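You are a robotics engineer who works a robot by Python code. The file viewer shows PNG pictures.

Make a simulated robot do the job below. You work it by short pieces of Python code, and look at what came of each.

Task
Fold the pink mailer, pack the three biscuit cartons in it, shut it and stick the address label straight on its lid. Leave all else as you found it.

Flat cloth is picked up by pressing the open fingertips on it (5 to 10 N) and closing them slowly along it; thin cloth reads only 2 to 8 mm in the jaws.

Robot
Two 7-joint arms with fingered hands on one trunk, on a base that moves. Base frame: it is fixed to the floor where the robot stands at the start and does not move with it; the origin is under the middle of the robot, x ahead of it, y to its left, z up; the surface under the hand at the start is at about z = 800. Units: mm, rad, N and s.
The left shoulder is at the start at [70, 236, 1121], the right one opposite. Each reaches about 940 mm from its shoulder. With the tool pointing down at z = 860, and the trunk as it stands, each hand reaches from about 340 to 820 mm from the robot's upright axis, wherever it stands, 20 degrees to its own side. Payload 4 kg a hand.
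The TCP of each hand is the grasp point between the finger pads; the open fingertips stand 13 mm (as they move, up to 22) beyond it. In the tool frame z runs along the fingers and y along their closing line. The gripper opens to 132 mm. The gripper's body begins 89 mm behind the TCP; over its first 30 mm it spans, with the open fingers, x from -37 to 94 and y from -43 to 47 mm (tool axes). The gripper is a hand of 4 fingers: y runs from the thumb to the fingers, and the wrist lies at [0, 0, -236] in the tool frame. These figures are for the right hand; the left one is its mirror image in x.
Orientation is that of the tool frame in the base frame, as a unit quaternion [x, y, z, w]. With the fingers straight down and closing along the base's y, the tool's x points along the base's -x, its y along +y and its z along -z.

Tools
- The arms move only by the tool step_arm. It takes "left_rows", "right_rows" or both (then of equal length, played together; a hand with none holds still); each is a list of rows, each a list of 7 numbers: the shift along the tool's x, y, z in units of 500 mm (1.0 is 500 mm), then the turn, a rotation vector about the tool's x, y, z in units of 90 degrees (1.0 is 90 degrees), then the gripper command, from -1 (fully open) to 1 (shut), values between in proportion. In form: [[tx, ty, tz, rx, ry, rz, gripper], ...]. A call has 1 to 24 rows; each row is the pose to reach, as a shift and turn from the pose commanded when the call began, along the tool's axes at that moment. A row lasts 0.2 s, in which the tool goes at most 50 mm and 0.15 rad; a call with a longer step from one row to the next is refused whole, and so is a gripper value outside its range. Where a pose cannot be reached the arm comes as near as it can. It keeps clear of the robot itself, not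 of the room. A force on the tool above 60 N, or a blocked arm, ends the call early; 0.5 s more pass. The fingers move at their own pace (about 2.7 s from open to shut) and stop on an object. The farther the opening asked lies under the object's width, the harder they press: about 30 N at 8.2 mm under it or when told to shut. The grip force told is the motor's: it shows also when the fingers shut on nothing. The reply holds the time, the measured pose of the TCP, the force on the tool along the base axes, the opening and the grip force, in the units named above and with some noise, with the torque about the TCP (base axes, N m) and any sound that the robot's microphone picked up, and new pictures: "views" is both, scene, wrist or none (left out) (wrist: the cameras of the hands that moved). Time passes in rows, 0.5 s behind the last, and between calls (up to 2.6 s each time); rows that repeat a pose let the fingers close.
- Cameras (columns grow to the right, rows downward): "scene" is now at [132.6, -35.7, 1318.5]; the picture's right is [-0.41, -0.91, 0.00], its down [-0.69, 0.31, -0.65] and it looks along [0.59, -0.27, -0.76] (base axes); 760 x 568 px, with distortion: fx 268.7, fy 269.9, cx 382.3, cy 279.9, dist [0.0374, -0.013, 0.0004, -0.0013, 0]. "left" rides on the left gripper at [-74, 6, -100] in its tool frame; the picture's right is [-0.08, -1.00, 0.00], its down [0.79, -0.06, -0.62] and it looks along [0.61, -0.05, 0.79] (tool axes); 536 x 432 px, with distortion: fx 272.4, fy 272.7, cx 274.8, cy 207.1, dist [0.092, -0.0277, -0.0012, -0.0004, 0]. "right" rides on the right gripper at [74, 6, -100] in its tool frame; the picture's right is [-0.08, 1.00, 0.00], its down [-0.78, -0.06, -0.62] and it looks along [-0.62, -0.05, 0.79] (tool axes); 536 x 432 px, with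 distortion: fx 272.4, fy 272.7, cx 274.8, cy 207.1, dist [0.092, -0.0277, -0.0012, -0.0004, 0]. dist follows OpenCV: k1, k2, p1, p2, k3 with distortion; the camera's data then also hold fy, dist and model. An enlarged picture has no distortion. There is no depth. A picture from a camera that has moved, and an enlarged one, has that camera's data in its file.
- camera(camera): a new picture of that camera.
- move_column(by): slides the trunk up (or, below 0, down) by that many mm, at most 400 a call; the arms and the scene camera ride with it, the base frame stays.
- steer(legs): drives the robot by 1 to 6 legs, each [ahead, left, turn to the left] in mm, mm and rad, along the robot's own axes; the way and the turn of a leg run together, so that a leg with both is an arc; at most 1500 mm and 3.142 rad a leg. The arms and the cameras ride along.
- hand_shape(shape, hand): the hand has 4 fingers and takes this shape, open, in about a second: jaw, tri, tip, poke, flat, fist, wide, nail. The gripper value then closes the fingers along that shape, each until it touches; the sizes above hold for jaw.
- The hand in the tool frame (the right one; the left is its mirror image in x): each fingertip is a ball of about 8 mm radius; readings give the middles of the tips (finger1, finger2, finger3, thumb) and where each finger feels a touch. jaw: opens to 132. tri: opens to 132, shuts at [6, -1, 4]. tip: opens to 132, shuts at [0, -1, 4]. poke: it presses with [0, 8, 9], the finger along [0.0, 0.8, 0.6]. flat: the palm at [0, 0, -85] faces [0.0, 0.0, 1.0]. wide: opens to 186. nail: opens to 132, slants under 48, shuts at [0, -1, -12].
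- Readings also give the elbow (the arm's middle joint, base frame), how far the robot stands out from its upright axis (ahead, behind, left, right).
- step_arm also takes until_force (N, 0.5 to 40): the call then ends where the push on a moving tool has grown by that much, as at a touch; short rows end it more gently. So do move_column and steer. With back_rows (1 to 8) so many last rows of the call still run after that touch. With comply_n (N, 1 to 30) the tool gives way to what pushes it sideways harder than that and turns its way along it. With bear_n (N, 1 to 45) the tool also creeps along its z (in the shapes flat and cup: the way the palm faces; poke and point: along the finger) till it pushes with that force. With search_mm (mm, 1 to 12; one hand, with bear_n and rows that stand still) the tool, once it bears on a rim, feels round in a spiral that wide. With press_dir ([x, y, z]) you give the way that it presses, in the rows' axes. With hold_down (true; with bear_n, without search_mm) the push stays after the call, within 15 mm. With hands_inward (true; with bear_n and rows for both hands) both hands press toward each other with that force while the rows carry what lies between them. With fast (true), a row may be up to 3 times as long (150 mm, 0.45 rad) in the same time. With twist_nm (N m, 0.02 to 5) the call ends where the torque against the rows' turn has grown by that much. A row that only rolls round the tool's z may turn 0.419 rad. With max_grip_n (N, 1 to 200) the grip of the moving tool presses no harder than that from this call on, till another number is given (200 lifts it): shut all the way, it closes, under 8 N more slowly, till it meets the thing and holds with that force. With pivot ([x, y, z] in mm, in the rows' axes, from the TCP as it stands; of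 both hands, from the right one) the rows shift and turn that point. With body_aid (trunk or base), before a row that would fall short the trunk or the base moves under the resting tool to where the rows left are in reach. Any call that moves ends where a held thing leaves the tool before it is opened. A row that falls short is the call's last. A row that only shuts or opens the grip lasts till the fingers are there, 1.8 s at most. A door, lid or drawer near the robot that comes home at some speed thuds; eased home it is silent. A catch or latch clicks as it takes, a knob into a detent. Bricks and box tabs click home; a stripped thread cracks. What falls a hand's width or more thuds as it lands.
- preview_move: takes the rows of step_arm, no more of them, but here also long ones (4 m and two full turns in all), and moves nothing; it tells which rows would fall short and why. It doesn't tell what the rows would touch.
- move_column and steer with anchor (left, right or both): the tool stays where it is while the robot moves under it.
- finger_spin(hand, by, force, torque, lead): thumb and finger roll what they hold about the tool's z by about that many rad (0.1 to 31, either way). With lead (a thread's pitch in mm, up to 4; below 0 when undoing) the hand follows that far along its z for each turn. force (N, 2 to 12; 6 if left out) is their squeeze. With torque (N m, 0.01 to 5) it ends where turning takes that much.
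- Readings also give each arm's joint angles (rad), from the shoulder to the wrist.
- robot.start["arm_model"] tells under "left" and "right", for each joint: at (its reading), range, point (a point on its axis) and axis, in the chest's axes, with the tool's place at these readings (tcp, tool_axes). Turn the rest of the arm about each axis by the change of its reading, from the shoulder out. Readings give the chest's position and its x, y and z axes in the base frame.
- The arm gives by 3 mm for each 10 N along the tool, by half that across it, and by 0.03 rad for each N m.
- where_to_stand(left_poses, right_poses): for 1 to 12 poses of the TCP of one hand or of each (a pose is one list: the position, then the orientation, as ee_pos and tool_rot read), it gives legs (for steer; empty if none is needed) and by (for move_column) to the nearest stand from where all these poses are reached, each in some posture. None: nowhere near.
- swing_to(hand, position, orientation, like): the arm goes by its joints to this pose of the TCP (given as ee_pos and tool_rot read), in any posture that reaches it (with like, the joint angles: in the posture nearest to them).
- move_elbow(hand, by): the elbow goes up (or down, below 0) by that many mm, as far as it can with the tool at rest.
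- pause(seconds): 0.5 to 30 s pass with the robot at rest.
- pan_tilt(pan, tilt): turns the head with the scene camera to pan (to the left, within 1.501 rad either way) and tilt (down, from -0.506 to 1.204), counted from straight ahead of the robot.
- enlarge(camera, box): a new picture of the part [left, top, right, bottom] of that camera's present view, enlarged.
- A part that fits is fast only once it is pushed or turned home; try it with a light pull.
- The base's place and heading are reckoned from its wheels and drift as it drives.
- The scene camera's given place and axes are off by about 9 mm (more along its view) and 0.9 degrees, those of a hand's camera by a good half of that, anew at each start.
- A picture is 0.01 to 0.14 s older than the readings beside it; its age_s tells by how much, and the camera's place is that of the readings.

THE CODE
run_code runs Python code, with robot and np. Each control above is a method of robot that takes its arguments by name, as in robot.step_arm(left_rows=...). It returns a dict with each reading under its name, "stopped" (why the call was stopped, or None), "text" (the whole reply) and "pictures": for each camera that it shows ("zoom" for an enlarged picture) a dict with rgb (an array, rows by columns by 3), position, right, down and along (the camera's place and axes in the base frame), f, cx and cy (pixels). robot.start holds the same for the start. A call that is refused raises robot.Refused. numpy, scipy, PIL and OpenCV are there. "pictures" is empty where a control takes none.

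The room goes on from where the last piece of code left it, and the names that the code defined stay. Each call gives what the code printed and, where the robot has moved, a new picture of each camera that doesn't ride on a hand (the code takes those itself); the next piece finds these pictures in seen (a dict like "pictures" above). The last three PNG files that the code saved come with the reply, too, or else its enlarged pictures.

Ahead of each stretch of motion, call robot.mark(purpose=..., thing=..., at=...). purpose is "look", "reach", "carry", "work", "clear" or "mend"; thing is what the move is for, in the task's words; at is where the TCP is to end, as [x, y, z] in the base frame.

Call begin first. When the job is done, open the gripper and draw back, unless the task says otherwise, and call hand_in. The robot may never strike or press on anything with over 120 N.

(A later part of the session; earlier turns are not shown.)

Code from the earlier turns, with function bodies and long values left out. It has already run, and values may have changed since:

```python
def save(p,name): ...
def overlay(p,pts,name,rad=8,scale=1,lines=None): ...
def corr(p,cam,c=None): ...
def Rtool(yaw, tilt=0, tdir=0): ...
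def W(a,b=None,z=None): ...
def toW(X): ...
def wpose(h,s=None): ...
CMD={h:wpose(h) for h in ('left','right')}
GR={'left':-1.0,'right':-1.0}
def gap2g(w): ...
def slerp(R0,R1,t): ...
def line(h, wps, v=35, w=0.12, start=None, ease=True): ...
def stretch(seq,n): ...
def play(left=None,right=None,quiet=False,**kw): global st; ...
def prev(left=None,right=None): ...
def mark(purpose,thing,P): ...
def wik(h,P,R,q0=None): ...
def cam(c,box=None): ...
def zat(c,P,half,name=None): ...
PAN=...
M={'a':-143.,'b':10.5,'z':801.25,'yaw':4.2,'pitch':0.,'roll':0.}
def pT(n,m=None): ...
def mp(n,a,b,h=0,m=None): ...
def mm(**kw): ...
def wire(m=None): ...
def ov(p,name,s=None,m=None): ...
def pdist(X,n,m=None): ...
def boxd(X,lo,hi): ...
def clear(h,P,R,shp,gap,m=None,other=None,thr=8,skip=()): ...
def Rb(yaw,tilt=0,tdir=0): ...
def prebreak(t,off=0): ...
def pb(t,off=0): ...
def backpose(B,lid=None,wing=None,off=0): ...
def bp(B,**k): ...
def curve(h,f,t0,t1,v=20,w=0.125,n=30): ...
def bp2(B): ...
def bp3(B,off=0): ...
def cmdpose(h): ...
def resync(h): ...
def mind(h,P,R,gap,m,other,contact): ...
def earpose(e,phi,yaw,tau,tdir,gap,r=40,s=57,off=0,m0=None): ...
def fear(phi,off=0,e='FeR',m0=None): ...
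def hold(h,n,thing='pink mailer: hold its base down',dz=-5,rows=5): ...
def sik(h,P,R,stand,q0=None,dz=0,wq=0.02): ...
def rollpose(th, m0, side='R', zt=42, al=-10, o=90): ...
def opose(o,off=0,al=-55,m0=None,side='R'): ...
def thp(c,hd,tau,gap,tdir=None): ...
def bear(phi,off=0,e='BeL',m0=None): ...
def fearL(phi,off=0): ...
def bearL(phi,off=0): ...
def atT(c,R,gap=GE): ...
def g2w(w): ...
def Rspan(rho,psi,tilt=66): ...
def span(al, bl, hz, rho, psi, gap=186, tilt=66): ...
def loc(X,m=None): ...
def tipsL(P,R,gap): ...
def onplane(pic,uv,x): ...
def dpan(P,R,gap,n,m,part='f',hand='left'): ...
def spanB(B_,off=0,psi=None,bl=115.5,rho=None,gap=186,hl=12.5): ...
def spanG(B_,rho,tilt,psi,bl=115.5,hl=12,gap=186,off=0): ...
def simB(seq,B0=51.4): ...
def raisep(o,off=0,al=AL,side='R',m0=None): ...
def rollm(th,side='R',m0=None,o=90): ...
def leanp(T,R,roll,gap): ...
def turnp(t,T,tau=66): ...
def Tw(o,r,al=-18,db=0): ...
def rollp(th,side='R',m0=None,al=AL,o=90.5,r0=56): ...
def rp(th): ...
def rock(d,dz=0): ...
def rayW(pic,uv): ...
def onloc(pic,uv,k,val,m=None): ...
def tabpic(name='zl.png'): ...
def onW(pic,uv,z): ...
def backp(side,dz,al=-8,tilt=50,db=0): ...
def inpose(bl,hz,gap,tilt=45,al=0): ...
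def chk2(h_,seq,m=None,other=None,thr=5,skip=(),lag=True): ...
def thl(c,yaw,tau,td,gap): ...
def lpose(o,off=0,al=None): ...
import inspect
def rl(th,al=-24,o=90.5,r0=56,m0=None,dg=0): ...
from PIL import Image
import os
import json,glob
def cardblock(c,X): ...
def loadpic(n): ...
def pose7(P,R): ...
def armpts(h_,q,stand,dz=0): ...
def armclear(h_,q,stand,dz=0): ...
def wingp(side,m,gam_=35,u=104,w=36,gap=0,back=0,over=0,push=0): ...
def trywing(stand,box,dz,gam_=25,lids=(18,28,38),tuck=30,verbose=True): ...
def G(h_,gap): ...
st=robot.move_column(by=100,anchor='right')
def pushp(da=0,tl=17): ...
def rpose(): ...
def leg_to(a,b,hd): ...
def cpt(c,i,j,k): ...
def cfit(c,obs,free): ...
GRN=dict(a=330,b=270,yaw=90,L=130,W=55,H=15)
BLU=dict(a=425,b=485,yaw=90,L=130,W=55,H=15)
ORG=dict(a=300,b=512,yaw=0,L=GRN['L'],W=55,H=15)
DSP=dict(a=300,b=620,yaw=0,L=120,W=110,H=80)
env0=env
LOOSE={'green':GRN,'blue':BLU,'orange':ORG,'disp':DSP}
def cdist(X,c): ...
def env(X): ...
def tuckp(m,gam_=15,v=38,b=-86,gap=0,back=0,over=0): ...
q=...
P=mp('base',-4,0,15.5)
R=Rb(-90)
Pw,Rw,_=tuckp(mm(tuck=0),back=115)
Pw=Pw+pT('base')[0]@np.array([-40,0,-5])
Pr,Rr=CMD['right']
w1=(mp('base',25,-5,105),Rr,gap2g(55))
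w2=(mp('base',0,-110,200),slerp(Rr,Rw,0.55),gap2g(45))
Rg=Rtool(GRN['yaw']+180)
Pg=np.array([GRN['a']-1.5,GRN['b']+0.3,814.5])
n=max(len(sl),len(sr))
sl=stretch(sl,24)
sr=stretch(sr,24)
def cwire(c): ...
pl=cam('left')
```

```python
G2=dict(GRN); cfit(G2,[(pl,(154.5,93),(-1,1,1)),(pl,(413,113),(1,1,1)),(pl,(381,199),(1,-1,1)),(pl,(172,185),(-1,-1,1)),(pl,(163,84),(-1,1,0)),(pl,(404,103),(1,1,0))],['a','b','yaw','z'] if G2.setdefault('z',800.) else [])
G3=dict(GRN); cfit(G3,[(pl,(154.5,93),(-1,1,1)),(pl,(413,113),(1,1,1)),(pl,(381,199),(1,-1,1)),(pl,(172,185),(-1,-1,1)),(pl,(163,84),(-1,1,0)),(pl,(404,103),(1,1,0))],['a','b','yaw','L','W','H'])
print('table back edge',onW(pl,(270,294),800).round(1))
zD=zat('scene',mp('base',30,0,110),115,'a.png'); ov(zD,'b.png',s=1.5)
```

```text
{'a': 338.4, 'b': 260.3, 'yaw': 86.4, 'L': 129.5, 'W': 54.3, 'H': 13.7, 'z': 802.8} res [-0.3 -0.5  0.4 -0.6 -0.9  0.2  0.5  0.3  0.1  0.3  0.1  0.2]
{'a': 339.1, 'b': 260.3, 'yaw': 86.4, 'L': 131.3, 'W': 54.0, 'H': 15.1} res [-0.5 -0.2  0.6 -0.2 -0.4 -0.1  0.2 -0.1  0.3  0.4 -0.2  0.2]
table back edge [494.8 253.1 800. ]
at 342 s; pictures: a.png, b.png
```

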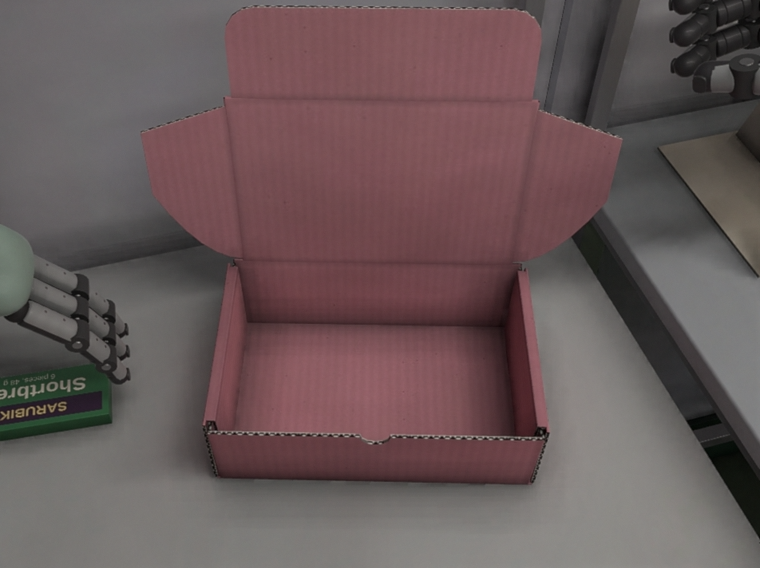

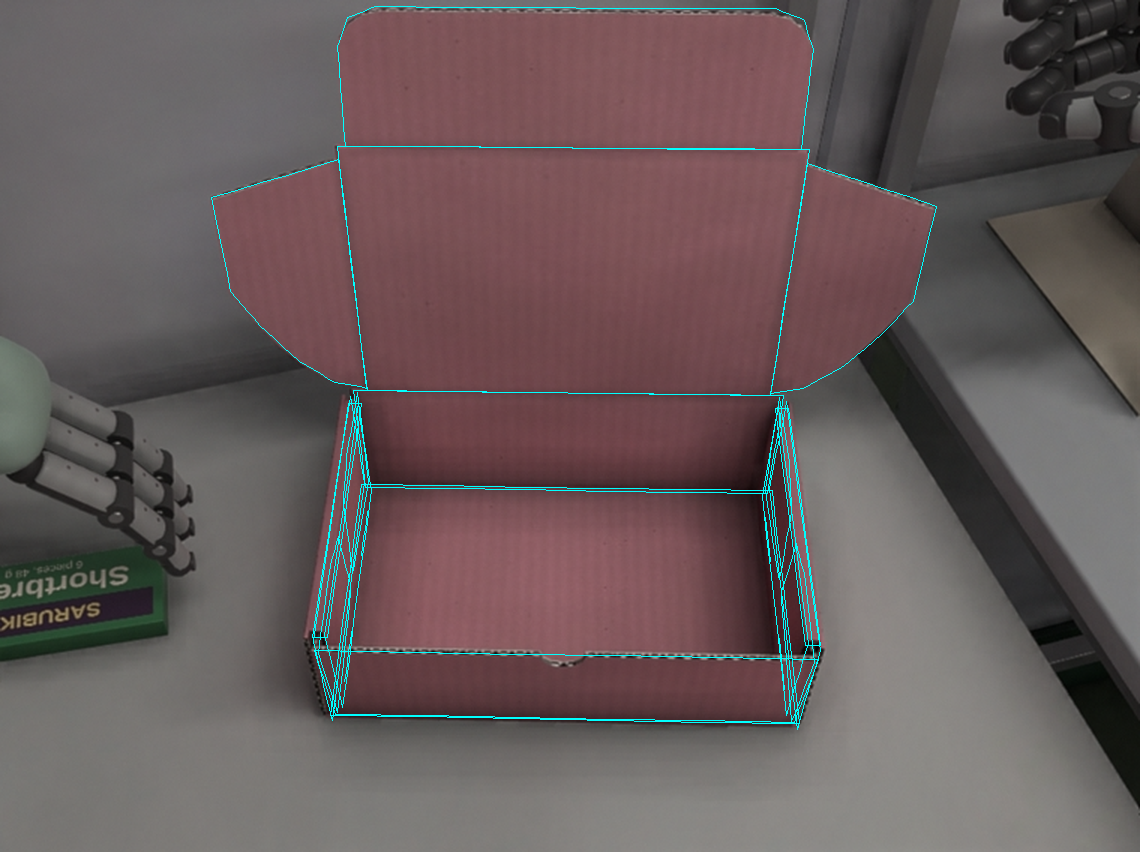

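```python
def off(h_): return CMD[h_][0]-wpose(h_)[0]
oL_=off('left')*0.85; print(oL_)
Pg=np.array([338.7,260.8,814.6])+oL_
s=line('left',[(Pg,Rg,G('left',146))],v=14)
s+=[(Pg,Rg,G('left',118))]*4
r=play(left=s,max_grip_n=12)
pl=cam('left'); save(pl,'l.png')
```

```text
[2.4 0.9 1.2]
  >> left_mean force: [-0.23, -0.18, 1.56] | left_touch: [[-23.2, 60.1, 5.0], [0.6, 61.5, 4.8], [22.8, 60.3, 4.7], [0.6, -68.6, 2.2]] | right_mean force: [-0.12, 0.18, 0.3] | left joints allow a turn about the tool's z of: [4.189, -2.094]
left P [339.4 260.3 816.3] err [-1.8 -1.5  0.5] rerr 0.3 F [ 0.  -0.3  2.7] gap 123.3 gf 12.7 q [1.763, 0.627, -2.199, 1.511, -1.066, 0.183, 1.089]
    tips [[311.5, 196.0, 811.7], [335.1, 194.1, 811.1], [357.9, 192.6, 810.9], [344.8, 336.2, 814.1]]
at 345 s; pictures: scene, l.png
```

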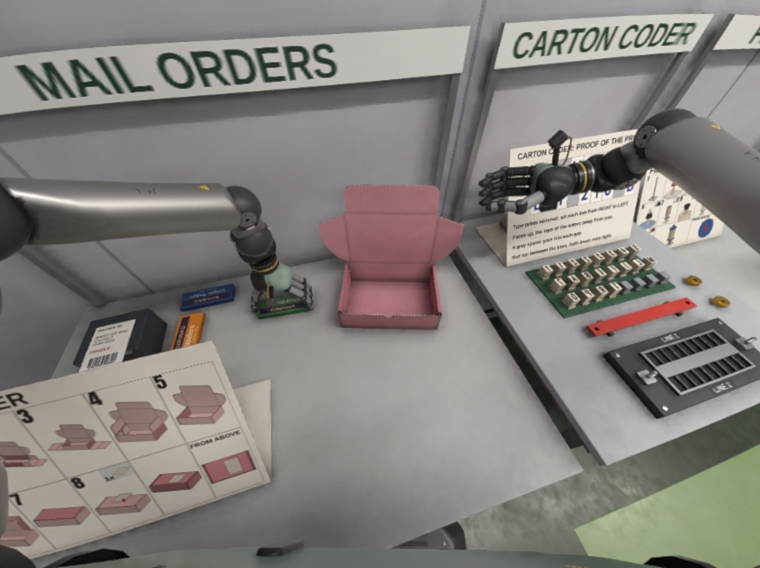

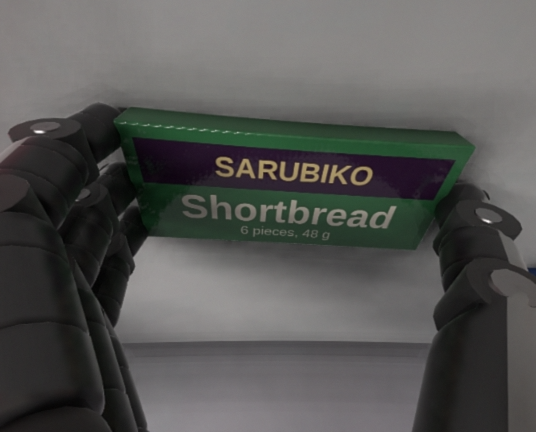

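```python
def carry_to_box(level,zc_pick,yoff=-3.8,via=None):
    P0,R0=CMD['left']; Rp=Rb(-90); g=GR['left']
    c=mp('base',-4,0,0); Pp=np.array([c[0],c[1],zc_pick+3.2+13.7*level])-Rp@np.array([0,yoff,0])+np.r_[oL_[:2],0]
    top=918
    wps=[(P0+[0,0,25],R0,g)]
    if via: wps+=via
    else: wps+=[(np.r_[P0[:2]*0.85+Pp[:2]*0.15,top-20],slerp(R0,Rp,0.15),g),(np.r_[P0[:2]*0.6+Pp[:2]*0.4,top],slerp(R0,Rp,0.5),g)]
    wps+=[(np.r_[Pp[:2]+(P0[:2]-Pp[:2])/np.linalg.norm(P0[:2]-Pp[:2])*22,top],Rp,g),(np.r_[Pp[:2],top-22],Rp,g),(Pp+[0,0,10],Rp,g)]
    s=line('left',wps,v=32,w=0.12)
    s+=[(Pp+[0,0,d],Rp,g) for d in (5,2,0,0)]
    return s,Pp
def cartonchk(s,drop=16.3,yoff=-3.8,skip=()):
    pts=np.array([[x,yoff+y,drop] for x in (-27,0,27) for y in np.linspace(-65,65,14)])
    out=[]
    for P,R,g in s:
        X=P+pts@R.T; D={n:pdist(X,n,M).min() for n in PAN if n!='base'}; D.update({k:v.min() for k,v in env(X).items() if k not in ('table',)+tuple(skip)})
        k=min(D,key=D.get); out.append((k,round(float(D[k]))))
    print(out)
LOOSE.pop('green')
s,Pp=carry_to_box(0,Pg[2])
chk2('left',s[:-4],M,('right',*CMD['right'],'jaw',36),thr=10,skip=[('table',k) for k in ('ftip','thtip','f0','th0')]); cartonchk(s)
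print(len(s),Pp)
```

```text
[('blue', 76), ('oL', 88), ('oL', 73), ('oL', 58), ('oL', 36), ('oL', 19), ('FeL', 24), ('FeL', 24), ('FeL', 24), ('FeL', 24), ('sL', 25), ('sL', 37), ('sL', 48), ('iL', 48), ('iL', 47), ('iL', 47), ('iL', 47), ('iL', 47), ('iL', 47), ('iL', 47)]
20 [271.8 -20.7 819. ]
at 345 s; pictures: none, as the robot has not moved
```

```python
mark('carry','green biscuit carton into the mailer',Pp)
r=play(left=s)
pl=cam('left'); save(pl,'l.png'); zat('scene',mp('base',0,0,40),70,'s.png');
```

```text
>> left_touch: [[-22.9, 59.1, 5.3], [0.0, 61.3, 5.5], [23.4, 61.1, 5.2], [-0.7, -70.1, 1.5]] | left joints allow a turn about the tool's z of: [4.538, -1.92]
left P [270.4 -21.8 820.4] err [-1.4 -1.1  1.4] rerr 0.3 F [ 1.2 -1.2  2.8] gap 123.7 gf 11.8 q [1.67, -0.042, -2.093, 1.155, -1.119, 0.29, 1.227]
    tips [[229.3, -78.5, 815.6], [252.0, -85.5, 815.1], [273.7, -91.0, 814.4], [292.2, 51.1, 818.3]]
at 349 s; pictures: scene, l.png, s.png
```

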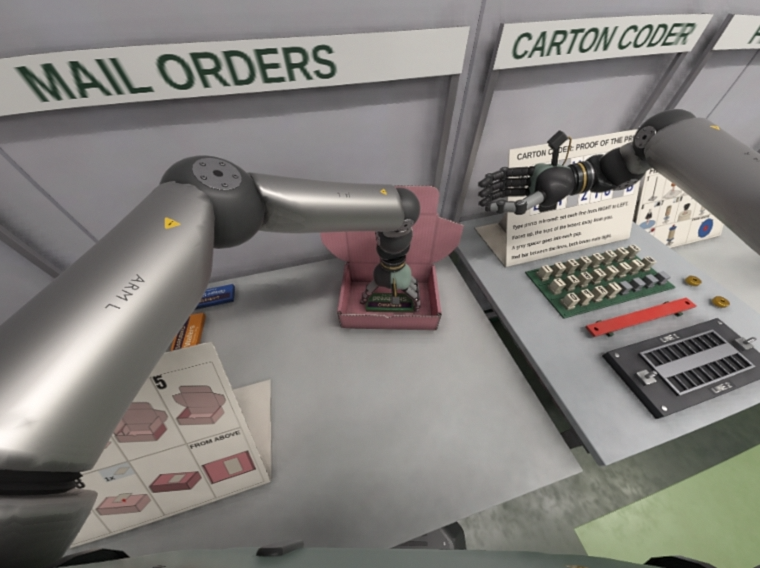

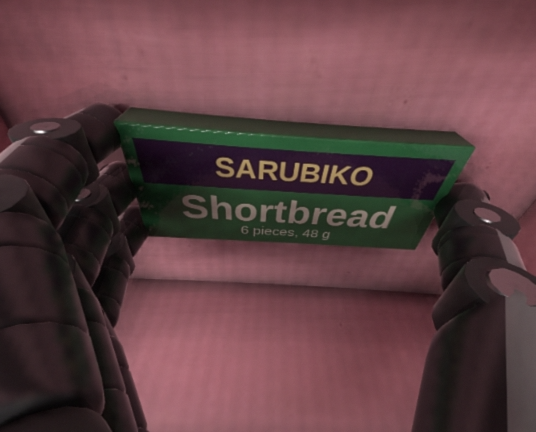

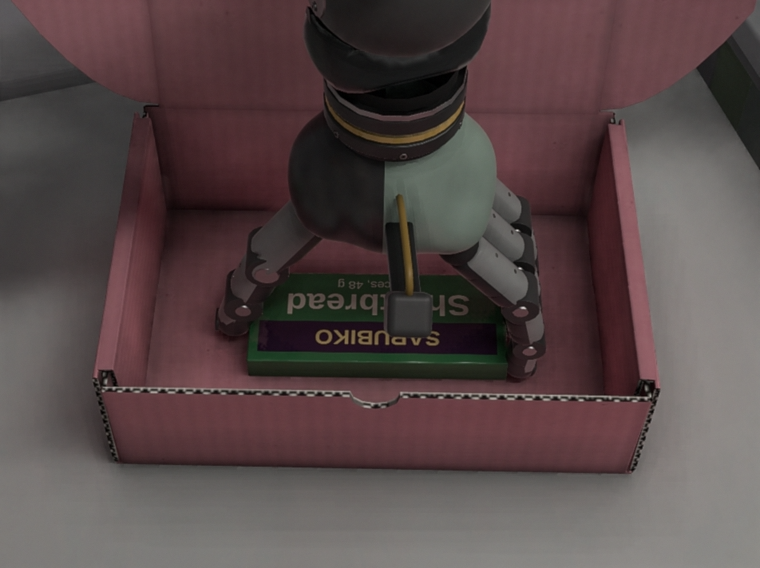

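```python
def leave_box():
    P0,R0=CMD['left']; g=G('left',146)
    return [(P0+[0,0,1],R0,G('left',136)),(P0+[0,0,3],R0,g)]
Rbl=Rtool(BLU['yaw']+180,4.5,0); Pbl=np.array([BLU['a']-2,BLU['b']-0.3,814.4])+oL_
P0,R0=CMD['left']; s0=leave_box()
u=(Pbl-P0)[:2]; u/=np.linalg.norm(u)
s=s0+line('left',[(np.r_[P0[:2],880],R0),(np.r_[P0[:2]+u*22,908],R0),(np.r_[P0[:2]+u*230,908],slerp(R0,Rbl,0.45)),(Pbl+[-4,0,45],Rbl,G('left',148))],v=38,w=0.12,start=s0[-1])
chk2('left',s[3:],M,('right',*CMD['right'],'jaw',36),thr=10)
q=np.array(st['left_joint angles']); cl=[]
for P,R,g in s[::3]+s[-1:]:
    q=wik('left',P,R,q)[0]; cl.append(armclear('left',q,rpose(),100).min())
print(len(s),cl)
mark('clear','green biscuit carton',np.r_[P0[:2],908])
r=play(left=s[:5],quiet=True)
mark('reach','blue biscuit carton',Pbl)
r=play(left=s[5:])
pl=cam('left'); overlay(pl,None,'l.png',scale=2,lines=[[W(x) for x in L] for L in cwire(BLU)+cwire(ORG)])
print(st['left_elbow'],toW(np.array(st['left_elbow'])))
```

```text
left 17 148 {'wall:block': 9.7}
21 [np.float64(119.0), np.float64(151.0), np.float64(170.0), np.float64(169.0), np.float64(161.0), np.float64(146.0), np.float64(132.0), np.float64(122.0)]
  >> left joints allow a turn about the tool's z of: [4.538, -1.92]
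  >> left joints allow a turn about the tool's z of: [3.665, -2.618]
left P [418.6 465.  859.2] err [-1.5 -0.8 -1.4] rerr 0.2 F [-0.8  0.1 -0.2] gap 146.4 gf 0.1 q [1.805, 0.925, -2.182, 1.232, -1.14, 0.225, 0.62]
    tips [[397.0, 382.8, 857.8], [419.5, 382.4, 859.5], [442.7, 383.2, 859.4], [417.5, 549.1, 859.9]]
[708.1, 65.7, 1256.6] [ 130.   552.6 1256.6]
at 355 s; pictures: scene, l.png
```

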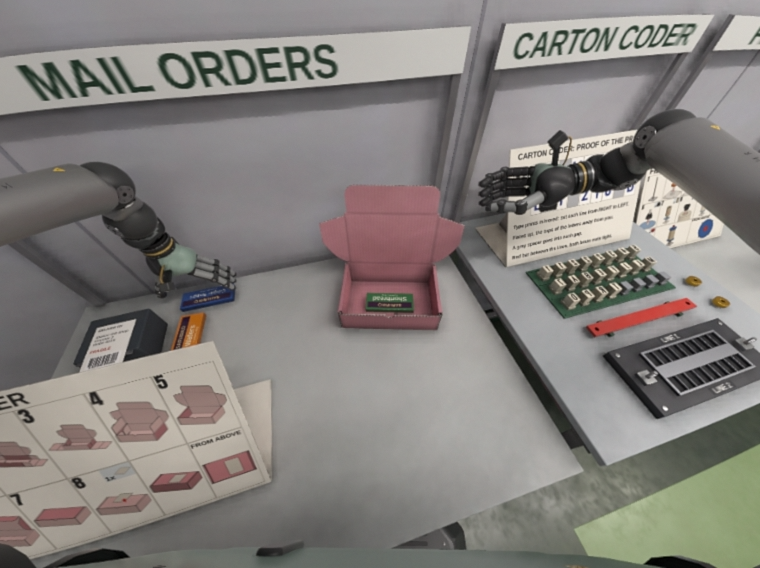

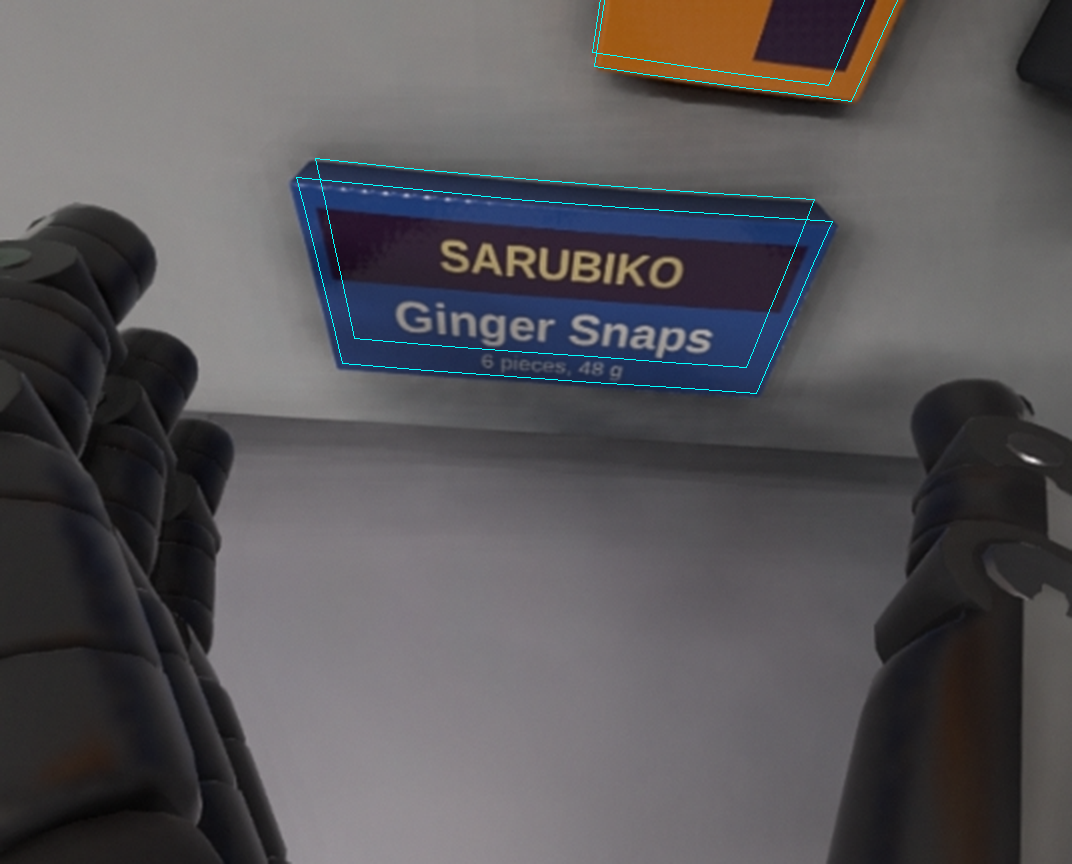

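```python
Pbl=np.array([BLU['a']-0.5,BLU['b']+0.3,816.6])
s=line('left',[(Pbl,Rbl,G('left',146))],v=14)+[(Pbl,Rbl,G('left',118))]*4
r=play(left=s,max_grip_n=12)
pl=cam('left'); save(pl,'l.png')
```

```text
>> left_mean force: [-0.14, -0.37, 1.26] | left_touch: [[-24.0, 59.7, 6.5], [-0.2, 60.2, 4.8], [22.3, 60.3, 4.2], [0.5, -68.8, 1.4]] | right_mean force: [-0.03, -0.19, 0.13] | left joints allow a turn about the tool's z of: [3.665, -2.618]
left P [419.6 463.5 815.6] err [-3.5 -2.  -1. ] rerr 0.2 F [-0.9  0.1  1.6] gap 122.8 gf 11.7 q [1.689, 0.902, -2.138, 1.175, -1.087, 0.201, 0.607]
    tips [[398.3, 397.1, 808.7], [421.5, 397.7, 810.0], [444.1, 397.8, 810.4], [418.5, 540.5, 812.5]]
at 358 s; pictures: scene, l.png
```

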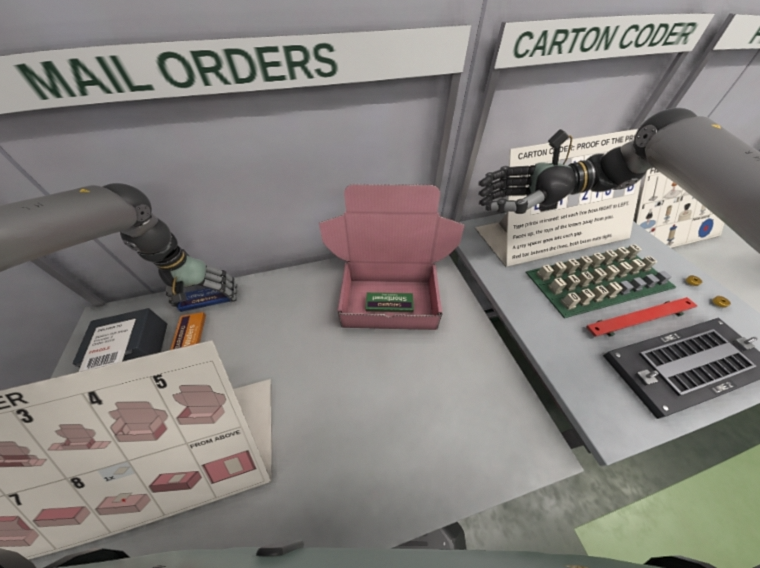

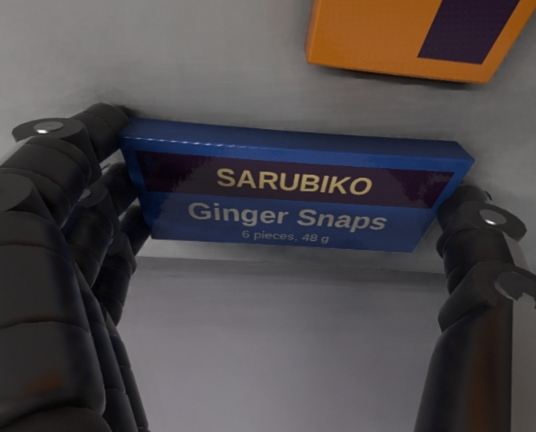

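```python
def carry2(Pp,Rp,top=918,f1=0.15,f2=0.45):
    P0,R0=CMD['left']; g=GR['left']; d=P0[:2]-Pp[:2]; u=d/np.linalg.norm(d)
    wps=[(P0+[-1,0,25],R0,g),(np.r_[P0[:2]-u*45,top-25],slerp(R0,Rp,f1),g),(np.r_[P0[:2]*0.6+Pp[:2]*0.4,top],slerp(R0,Rp,f2),g),(np.r_[Pp[:2]+u*120,top],Rp,g),
         (np.r_[Pp[:2]+u*22,top],Rp,g),(np.r_[Pp[:2],top-22],Rp,g),(Pp+[0,0,10],Rp,g)]
    return line('left',wps,v=36,w=0.12)+[(Pp+[0,0,d],Rp,g) for d in (5,2,0,0)]
LOOSE.pop('blue')
Pp=np.array([268.0,-19.6,833.2]); Rp=Rb(-90,4.5,0)
s=carry2(Pp,Rp)
chk2('left',s[1:-4],M,('right',*CMD['right'],'jaw',36),thr=9); cartonchk(s)
mark('carry','blue biscuit carton into the mailer',Pp)
r=play(left=s)
pl=cam('left'); save(pl,'l.png'); zat('scene',mp('base',0,0,40),70,'s.png');
```

```text
[('orange', 27), ('orange', 35), ('wall', 43), ('wall', 48), ('wall', 56), ('wall', 64), ('wall', 73), ('wall', 82), ('wall', 91), ('wL', 69), ('oL', 47), ('oL', 23), ('oL', 22), ('oL', 22), ('oL', 22), ('oL', 22), ('sL', 25), ('sL', 37), ('iL', 48), ('iL', 47), ('iL', 47), ('iL', 47), ('F', 47), ('F', 47), ('F', 47)]
  >> left_touch: [[-23.4, 59.0, 4.8], [0.0, 59.3, 4.8], [23.8, 60.4, 3.8], [-0.2, -70.5, 2.5]] | left joints allow a turn about the tool's z of: [4.363, -1.92]
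  >> left_touch: [[-22.9, 59.5, 5.9], [0.4, 58.9, 5.0], [23.5, 59.2, 3.7], [-0.8, -69.9, 2.0]] | left joints allow a turn about the tool's z of: [4.538, -1.92]
left P [265.1 -21.9 833.7] err [-2.9 -2.3  0.5] rerr 0.3 F [0.3 0.2 3. ] gap 123.1 gf 11.9 q [1.677, 0.017, -2.014, 1.283, -1.152, 0.145, 1.283]
    tips [[225.2, -78.4, 826.4], [248.2, -84.2, 828.4], [269.4, -90.5, 829.5], [286.7, 52.7, 831.7]]
at 364 s; pictures: scene, l.png, s.png
```

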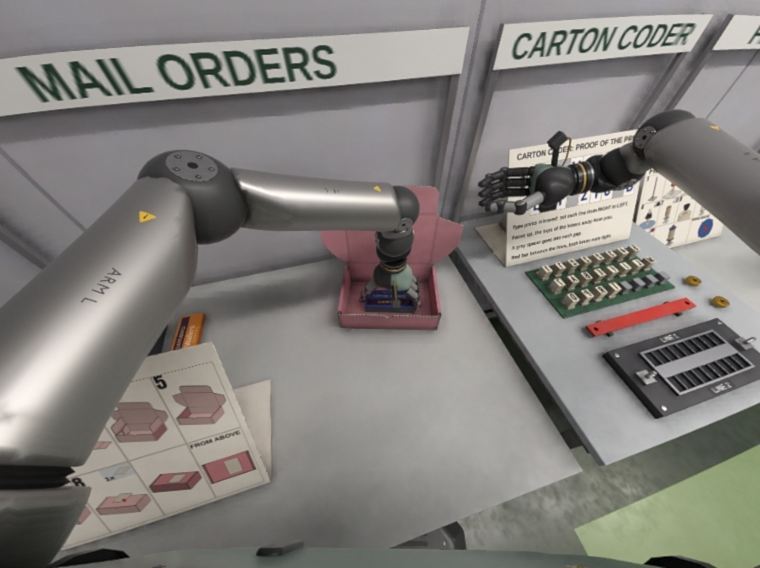

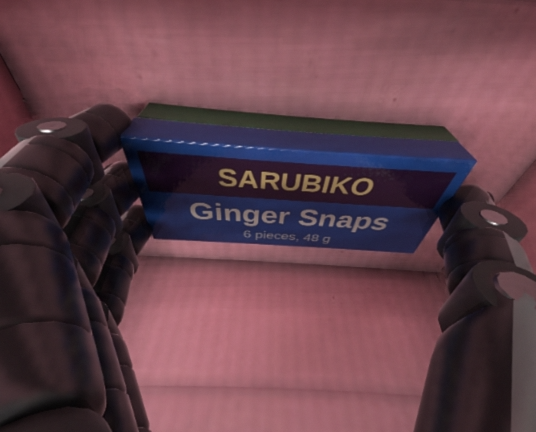

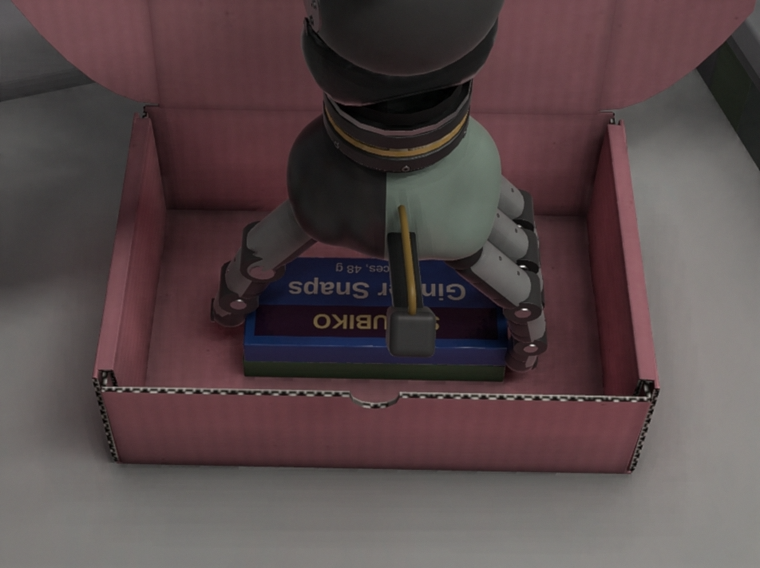

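```python
Ror=Rtool(ORG['yaw']+180); Por=np.array([ORG['a']+2.5,ORG['b']+1.5,816.2])
P0,R0=CMD['left']; s0=leave_box()
u=(Por-P0)[:2]; u/=np.linalg.norm(u); ul=pT('base')[0][:2,1]
s=s0+line('left',[(np.r_[P0[:2],884],R0),(np.r_[P0[:2]+ul*22,910],R0),(np.r_[P0[:2]+u*200,910],slerp(R0,Ror,0.3)),(Por+[0,-25,75],Ror),(Por+[0,0,42],Ror,G('left',148))],v=38,w=0.13,start=s0[-1])
chk2('left',s[3:],M,('right',*CMD['right'],'jaw',36),thr=12)
q=np.array(st['left_joint angles']); cl=[]
for P,R,g in s[::3]+s[-1:]:
    q=wik('left',P,R,q)[0]; cl.append(armclear('left',q,rpose(),100).min())
print(len(s),cl)
mark('clear','blue biscuit carton',np.r_[P0[:2],908])
r=play(left=s[:5],quiet=True)
mark('reach','orange biscuit carton',Por)
r=play(left=s[5:])
pl=cam('left'); overlay(pl,None,'l.png',scale=2,lines=[[W(x) for x in L] for L in cwire(ORG)])
print(toW(np.array(st['left_elbow'])),armclear('left',np.array(st['left_joint angles']),rpose(),100))
```

```text
21 [np.float64(127.0), np.float64(158.0), np.float64(173.0), np.float64(155.0), np.float64(133.0), np.float64(129.0), np.float64(115.0), np.float64(88.0)]
  >> left joints allow a turn about the tool's z of: [4.712, -1.745]
  >> left joints allow a turn about the tool's z of: [2.094, -4.014]
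left P [306.3 497.5 860.1] err [-0.8 -0.9  1.9] rerr 0.2 F [-0.1  0.2  0.7] gap 149.2 gf 0.1 q [1.965, 1.201, -2.262, 1.635, -1.244, 0.119, -0.93]
    tips [[225.4, 523.0, 859.4], [224.3, 500.3, 859.3], [223.2, 477.3, 859.3], [390.1, 494.2, 860.7]]
[  62.3  627.3 1260.9] [146.  98. 150.]
at 370 s; pictures: scene, l.png
```

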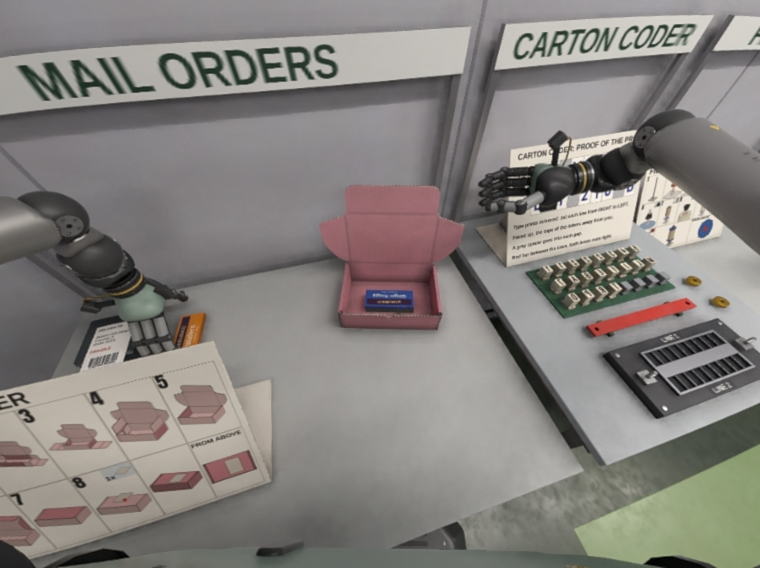

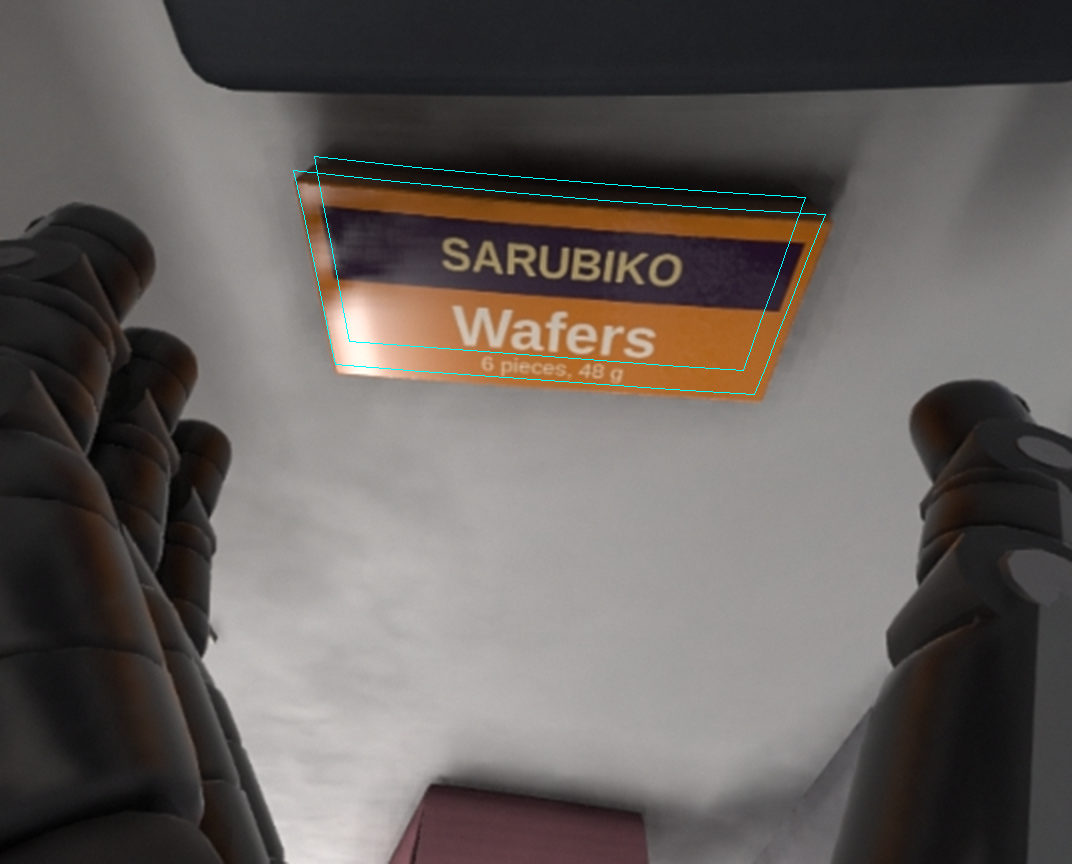

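```python
plO=pl
Por=np.array([306.3,496.0,814.0])
s=line('left',[(Por,Ror,G('left',146))],v=14)+[(Por,Ror,G('left',118))]*4
r=play(left=s,max_grip_n=12)
pl=cam('left'); save(pl,'l.png'); plO2=pl
zat('scene',(290,600,880),62,'c.png');
```

```text
>> left_mean force: [-0.44, 0.27, 1.22] | left_touch: [[-23.0, 61.5, 5.1], [-0.2, 60.5, 3.3], [23.3, 61.6, 3.8], [-1.1, -67.7, 1.2]] | right_mean force: [-0.02, 0.1, 0.17] | left joints allow a turn about the tool's z of: [2.094, -4.014]
left P [304.6 495.3 816.8] err [-1.7 -0.7  2.8] rerr 0.2 F [-1.6  0.5  2.6] gap 124.6 gf 11.8 q [1.791, 1.196, -2.182, 1.602, -1.161, 0.065, -0.939]
    tips [[238.2, 520.7, 811.8], [237.6, 497.9, 811.9], [236.5, 474.6, 811.1], [380.0, 493.1, 814.2]]
at 373 s; pictures: scene, l.png, c.png
```

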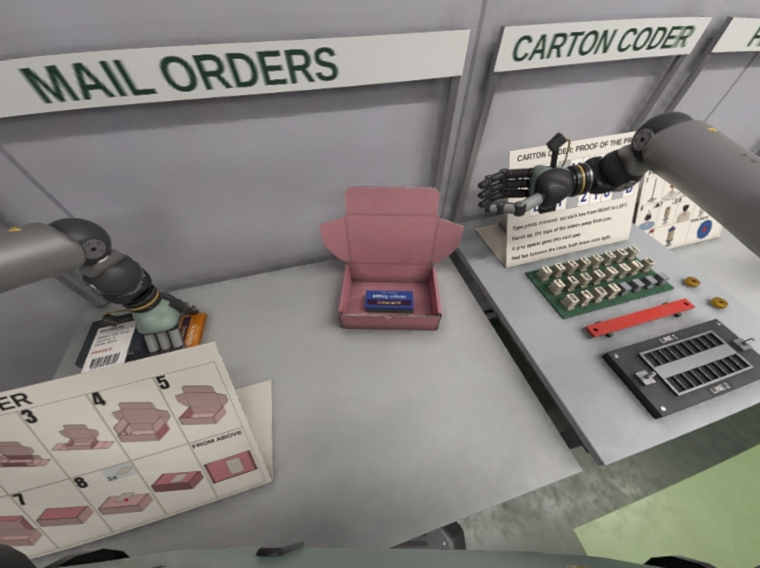

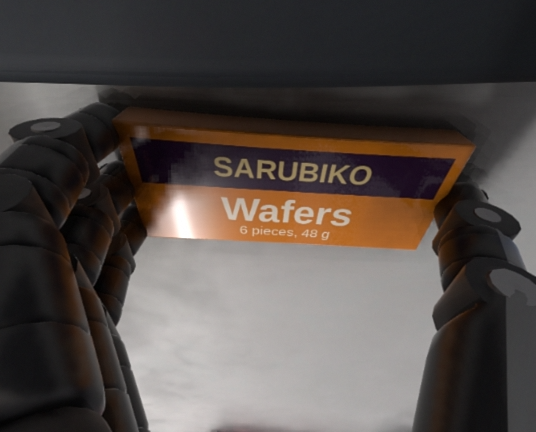

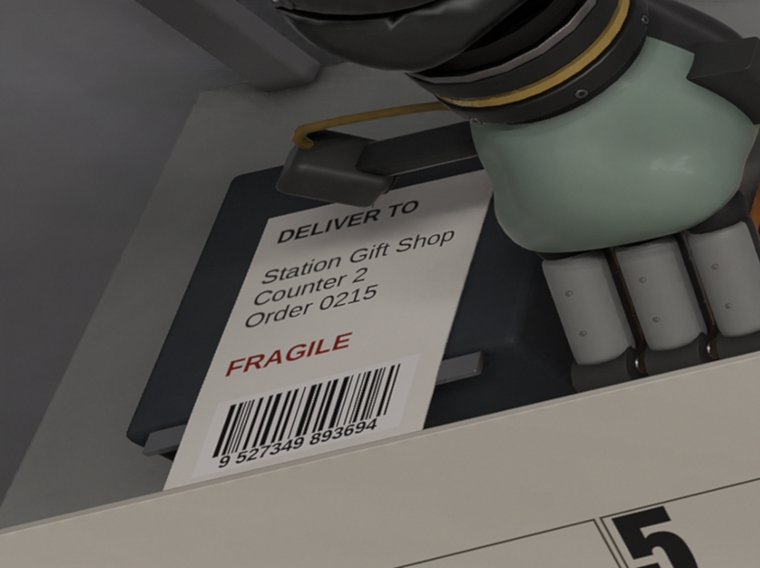

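```python
LOOSE.pop('orange')
Pp=np.array([272.4,-19.8,848.2]); Rp=Rb(-90)
s=carry2(Pp,Rp,f1=0.08,f2=0.55)
chk2('left',s[1:-4],M,('right',*CMD['right'],'jaw',36),thr=12); cartonchk(s)
mark('carry','orange biscuit carton into the mailer',Pp)
r=play(left=s)
pl=cam('left'); save(pl,'l.png'); zat('scene',mp('base',0,0,40),70,'s.png');
```

```text
[('disp', 28), ('disp', 44), ('disp', 61), ('disp', 77), ('disp', 95), ('wall', 113), ('wall', 115), ('wall', 117), ('wall', 121), ('oL', 111), ('oL', 78), ('oL', 47), ('oL', 25), ('oL', 24), ('FeL', 24), ('oL', 24), ('oL', 24), ('FeL', 24), ('sL', 34), ('sL', 42), ('iL', 47), ('iL', 46), ('iL', 46), ('iL', 46), ('iL', 46), ('iL', 46)]
  >> left_touch: [[-23.2, 61.2, 4.8], [-1.0, 60.9, 5.1], [23.7, 60.9, 4.0], [-0.5, -67.7, 2.6]] | left joints allow a turn about the tool's z of: [4.014, -2.094]
  >> left_touch: [[-23.3, 59.8, 4.7], [-0.9, 59.8, 4.3], [23.1, 61.3, 3.8], [0.1, -69.1, 0.7]] | left joints allow a turn about the tool's z of: [4.538, -1.92]
left P [270.9 -21.4 849.3] err [-1.5 -1.6  1.1] rerr 0.4 F [-1.8 -1.7  3.3] gap 124.7 gf 12.3 q [1.703, -0.024, -2.046, 1.168, -1.176, 0.305, 1.208]
    tips [[230.7, -78.5, 845.0], [251.8, -85.6, 844.5], [274.1, -92.5, 843.5], [292.2, 51.3, 846.3]]
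at 379 s; pictures: scene, l.png, s.png
```

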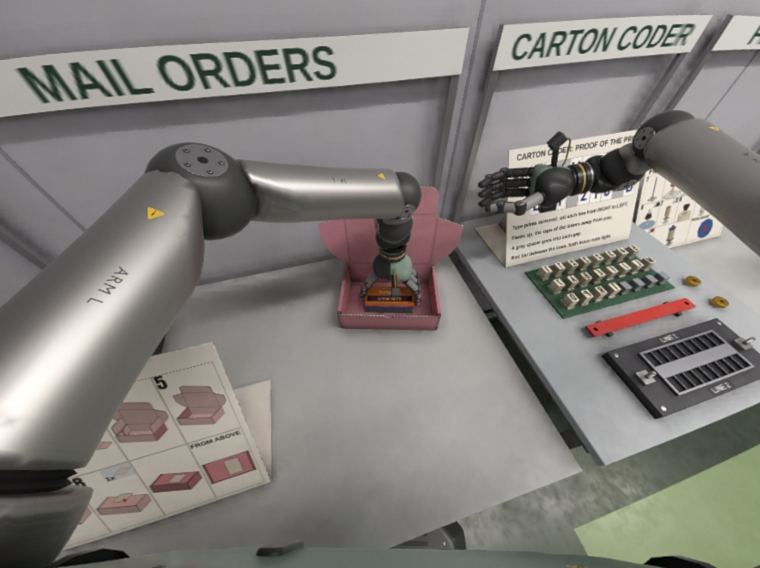

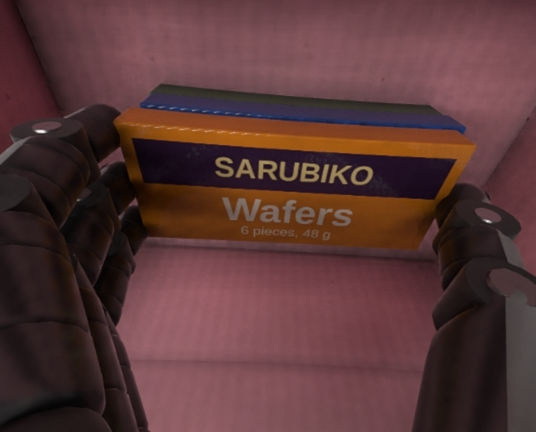

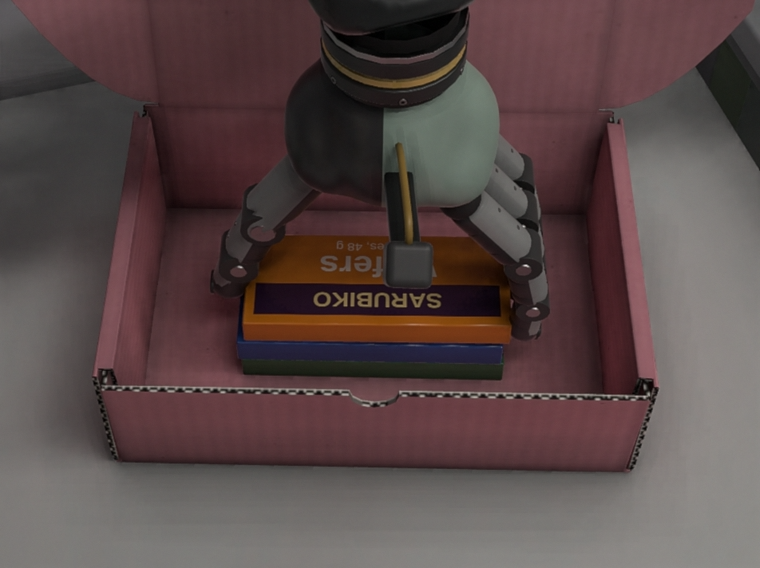

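```python
LOOSE['stack']=dict(a=271.5,b=-18.2,yaw=M['yaw']+90,L=134,W=57,H=42,z=803)
def wg(side,m,gap=0,**kw):
    P,R,_=wingp(side,m,gap=gap,**kw); return P,R,G('left' if side=='L' else 'right',gap)
KW=dict(gam_=26,u=103,w=37)
Lpre=wg('L',M,gap=36,back=62,**KW); print(Lpre[0])
P0,R0=CMD['left']; s0=leave_box()
sl=s0+line('left',[(np.r_[P0[:2],895],R0),(mp('base',-4,30,125),R0,G('left',140)),(mp('base',20,130,215),slerp(R0,Lpre[1],0.55),G('left',70)),(Lpre[0]+pT('base')[0]@np.array([-25,5,12]),Lpre[1],G('left',40)),Lpre],v=34,w=0.13,start=s0[-1])
Rpre=tuckp(M,back=52,gap=36)
sr=[(CMD['right'][0],CMD['right'][1],GR['right'])]*(len(sl)-6)+stretch(line('right',[Rpre],v=16),6)
print(len(sl))
chk2('left',sl[3:],M,lambda i:('right',*sr[i+3][:2],'jaw',36),thr=10); chk2('right',sr[-6:],M,None,thr=10)
prev(left=sl)
for om,lid,tk in [(0,0,0),(0,0,65),(0,0,30),(45,0,30),(93,0,30),(93,20,30),(93,38,30),(93,38,38),(93,44,34)]:
    m=mm(wL=om,wR=om,lid=M['lid']+lid,tuck=tk)
    A=wg('L',m,**KW); B_=wg('R',m,**KW)
    print(om,lid,tk,clear('left',A[0],A[1],'jaw',3,m,('right',B_[0],B_[1],'jaw',3),thr=14,skip=[('wL',k) for k in ('ftip','thtip','f0','th0')]))
```

```text
[ 422.3  125.2 1037.5]
21
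  left 15 43 {'wall:wrist': -3.0}
  left 16 39 {'wall:palm': 8.1, 'wall:wrist': -19.7}
  left 17 36 {'wall:palm': -9.9, 'wall:th1': -4.7, 'wall:th2': -1.9, 'wall:wrist': -37.8}
every row is in reach
left fingertips at the last pose, as now bent (base frame): [[786.0, -382.0, 1028.0], [773.0, -399.0, 1038.0], [761.0, -416.0, 1047.0], [887.0, -484.0, 1027.0]]
0 0 0 {'lid:ftip': 9.5, 'wall:palm': 2.8, 'wall:wrist': -25.0}
0 0 65 {'lid:ftip': 9.5, 'wall:palm': 2.8, 'wall:wrist': -25.0}
0 0 30 {'lid:ftip': 9.5, 'wall:palm': 2.8, 'wall:wrist': -25.0}
45 0 30 {'lid:ftip': 9.5}
93 0 30 {'lid:f0': 8.8, 'lid:f1': 12.7, 'lid:ftip': 6.4, 'tuck:palm': 11.6}
93 20 30 {'lid:f0': 8.8, 'lid:f1': 12.7, 'lid:ftip': 6.4, 'tuck:palm': 11.6}
93 38 30 {'lid:f0': 8.8, 'lid:f1': 12.7, 'lid:ftip': 6.4, 'tuck:palm': 11.6}
93 38 38 {'lid:f0': 8.8, 'lid:f1': 12.7, 'lid:ftip': 6.4, 'tuck:f2': 6.5, 'tuck:palm': 3.3}
93 44 34 {'lid:f0': 8.8, 'lid:f1': 12.7, 'lid:ftip': 6.4, 'tuck:f2': 11.3, 'tuck:palm': 7.3}
at 379 s; pictures: scene
```

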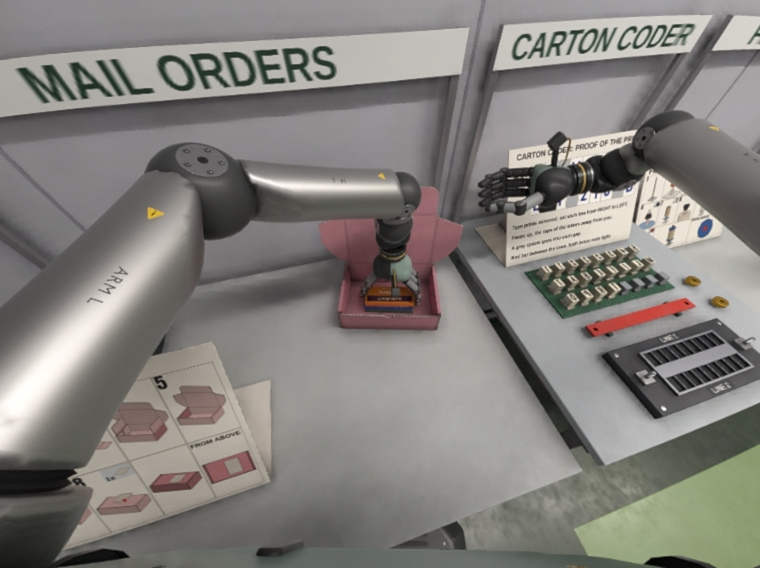

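```python
fs=[os.path.basename(f)[:-5] for f in sorted(glob.glob('pics/*_scene.json'))]
cand=[]
for n in fs[-40:]:
    j=json.load(open(f'pics/{n}.json')); cand.append((n,toW(np.array(j['position'])).round()))
S1n=[n for n,c in cand if c[0]<-500 and c[2]>1400]; print(S1n)
pA=corr(loadpic(S1n[0]),'scene'); pB=corr(loadpic([n for n,c in cand if c[0]>-300][8]),'scene')
A_=Image.fromarray(pA['rgb']).crop((90,0,500,200)).resize((1640,800),Image.LANCZOS); A_.save('a.png')
B_=Image.fromarray(pB['rgb']).crop((0,15,520,320)).resize((1560,915),Image.LANCZOS); B_.save('b.png')
```

```text
['557_scene', '560_scene', '561_scene', '563_scene', '564_scene', '567_scene', '569_scene']
at 379 s; pictures: a.png, b.png
```

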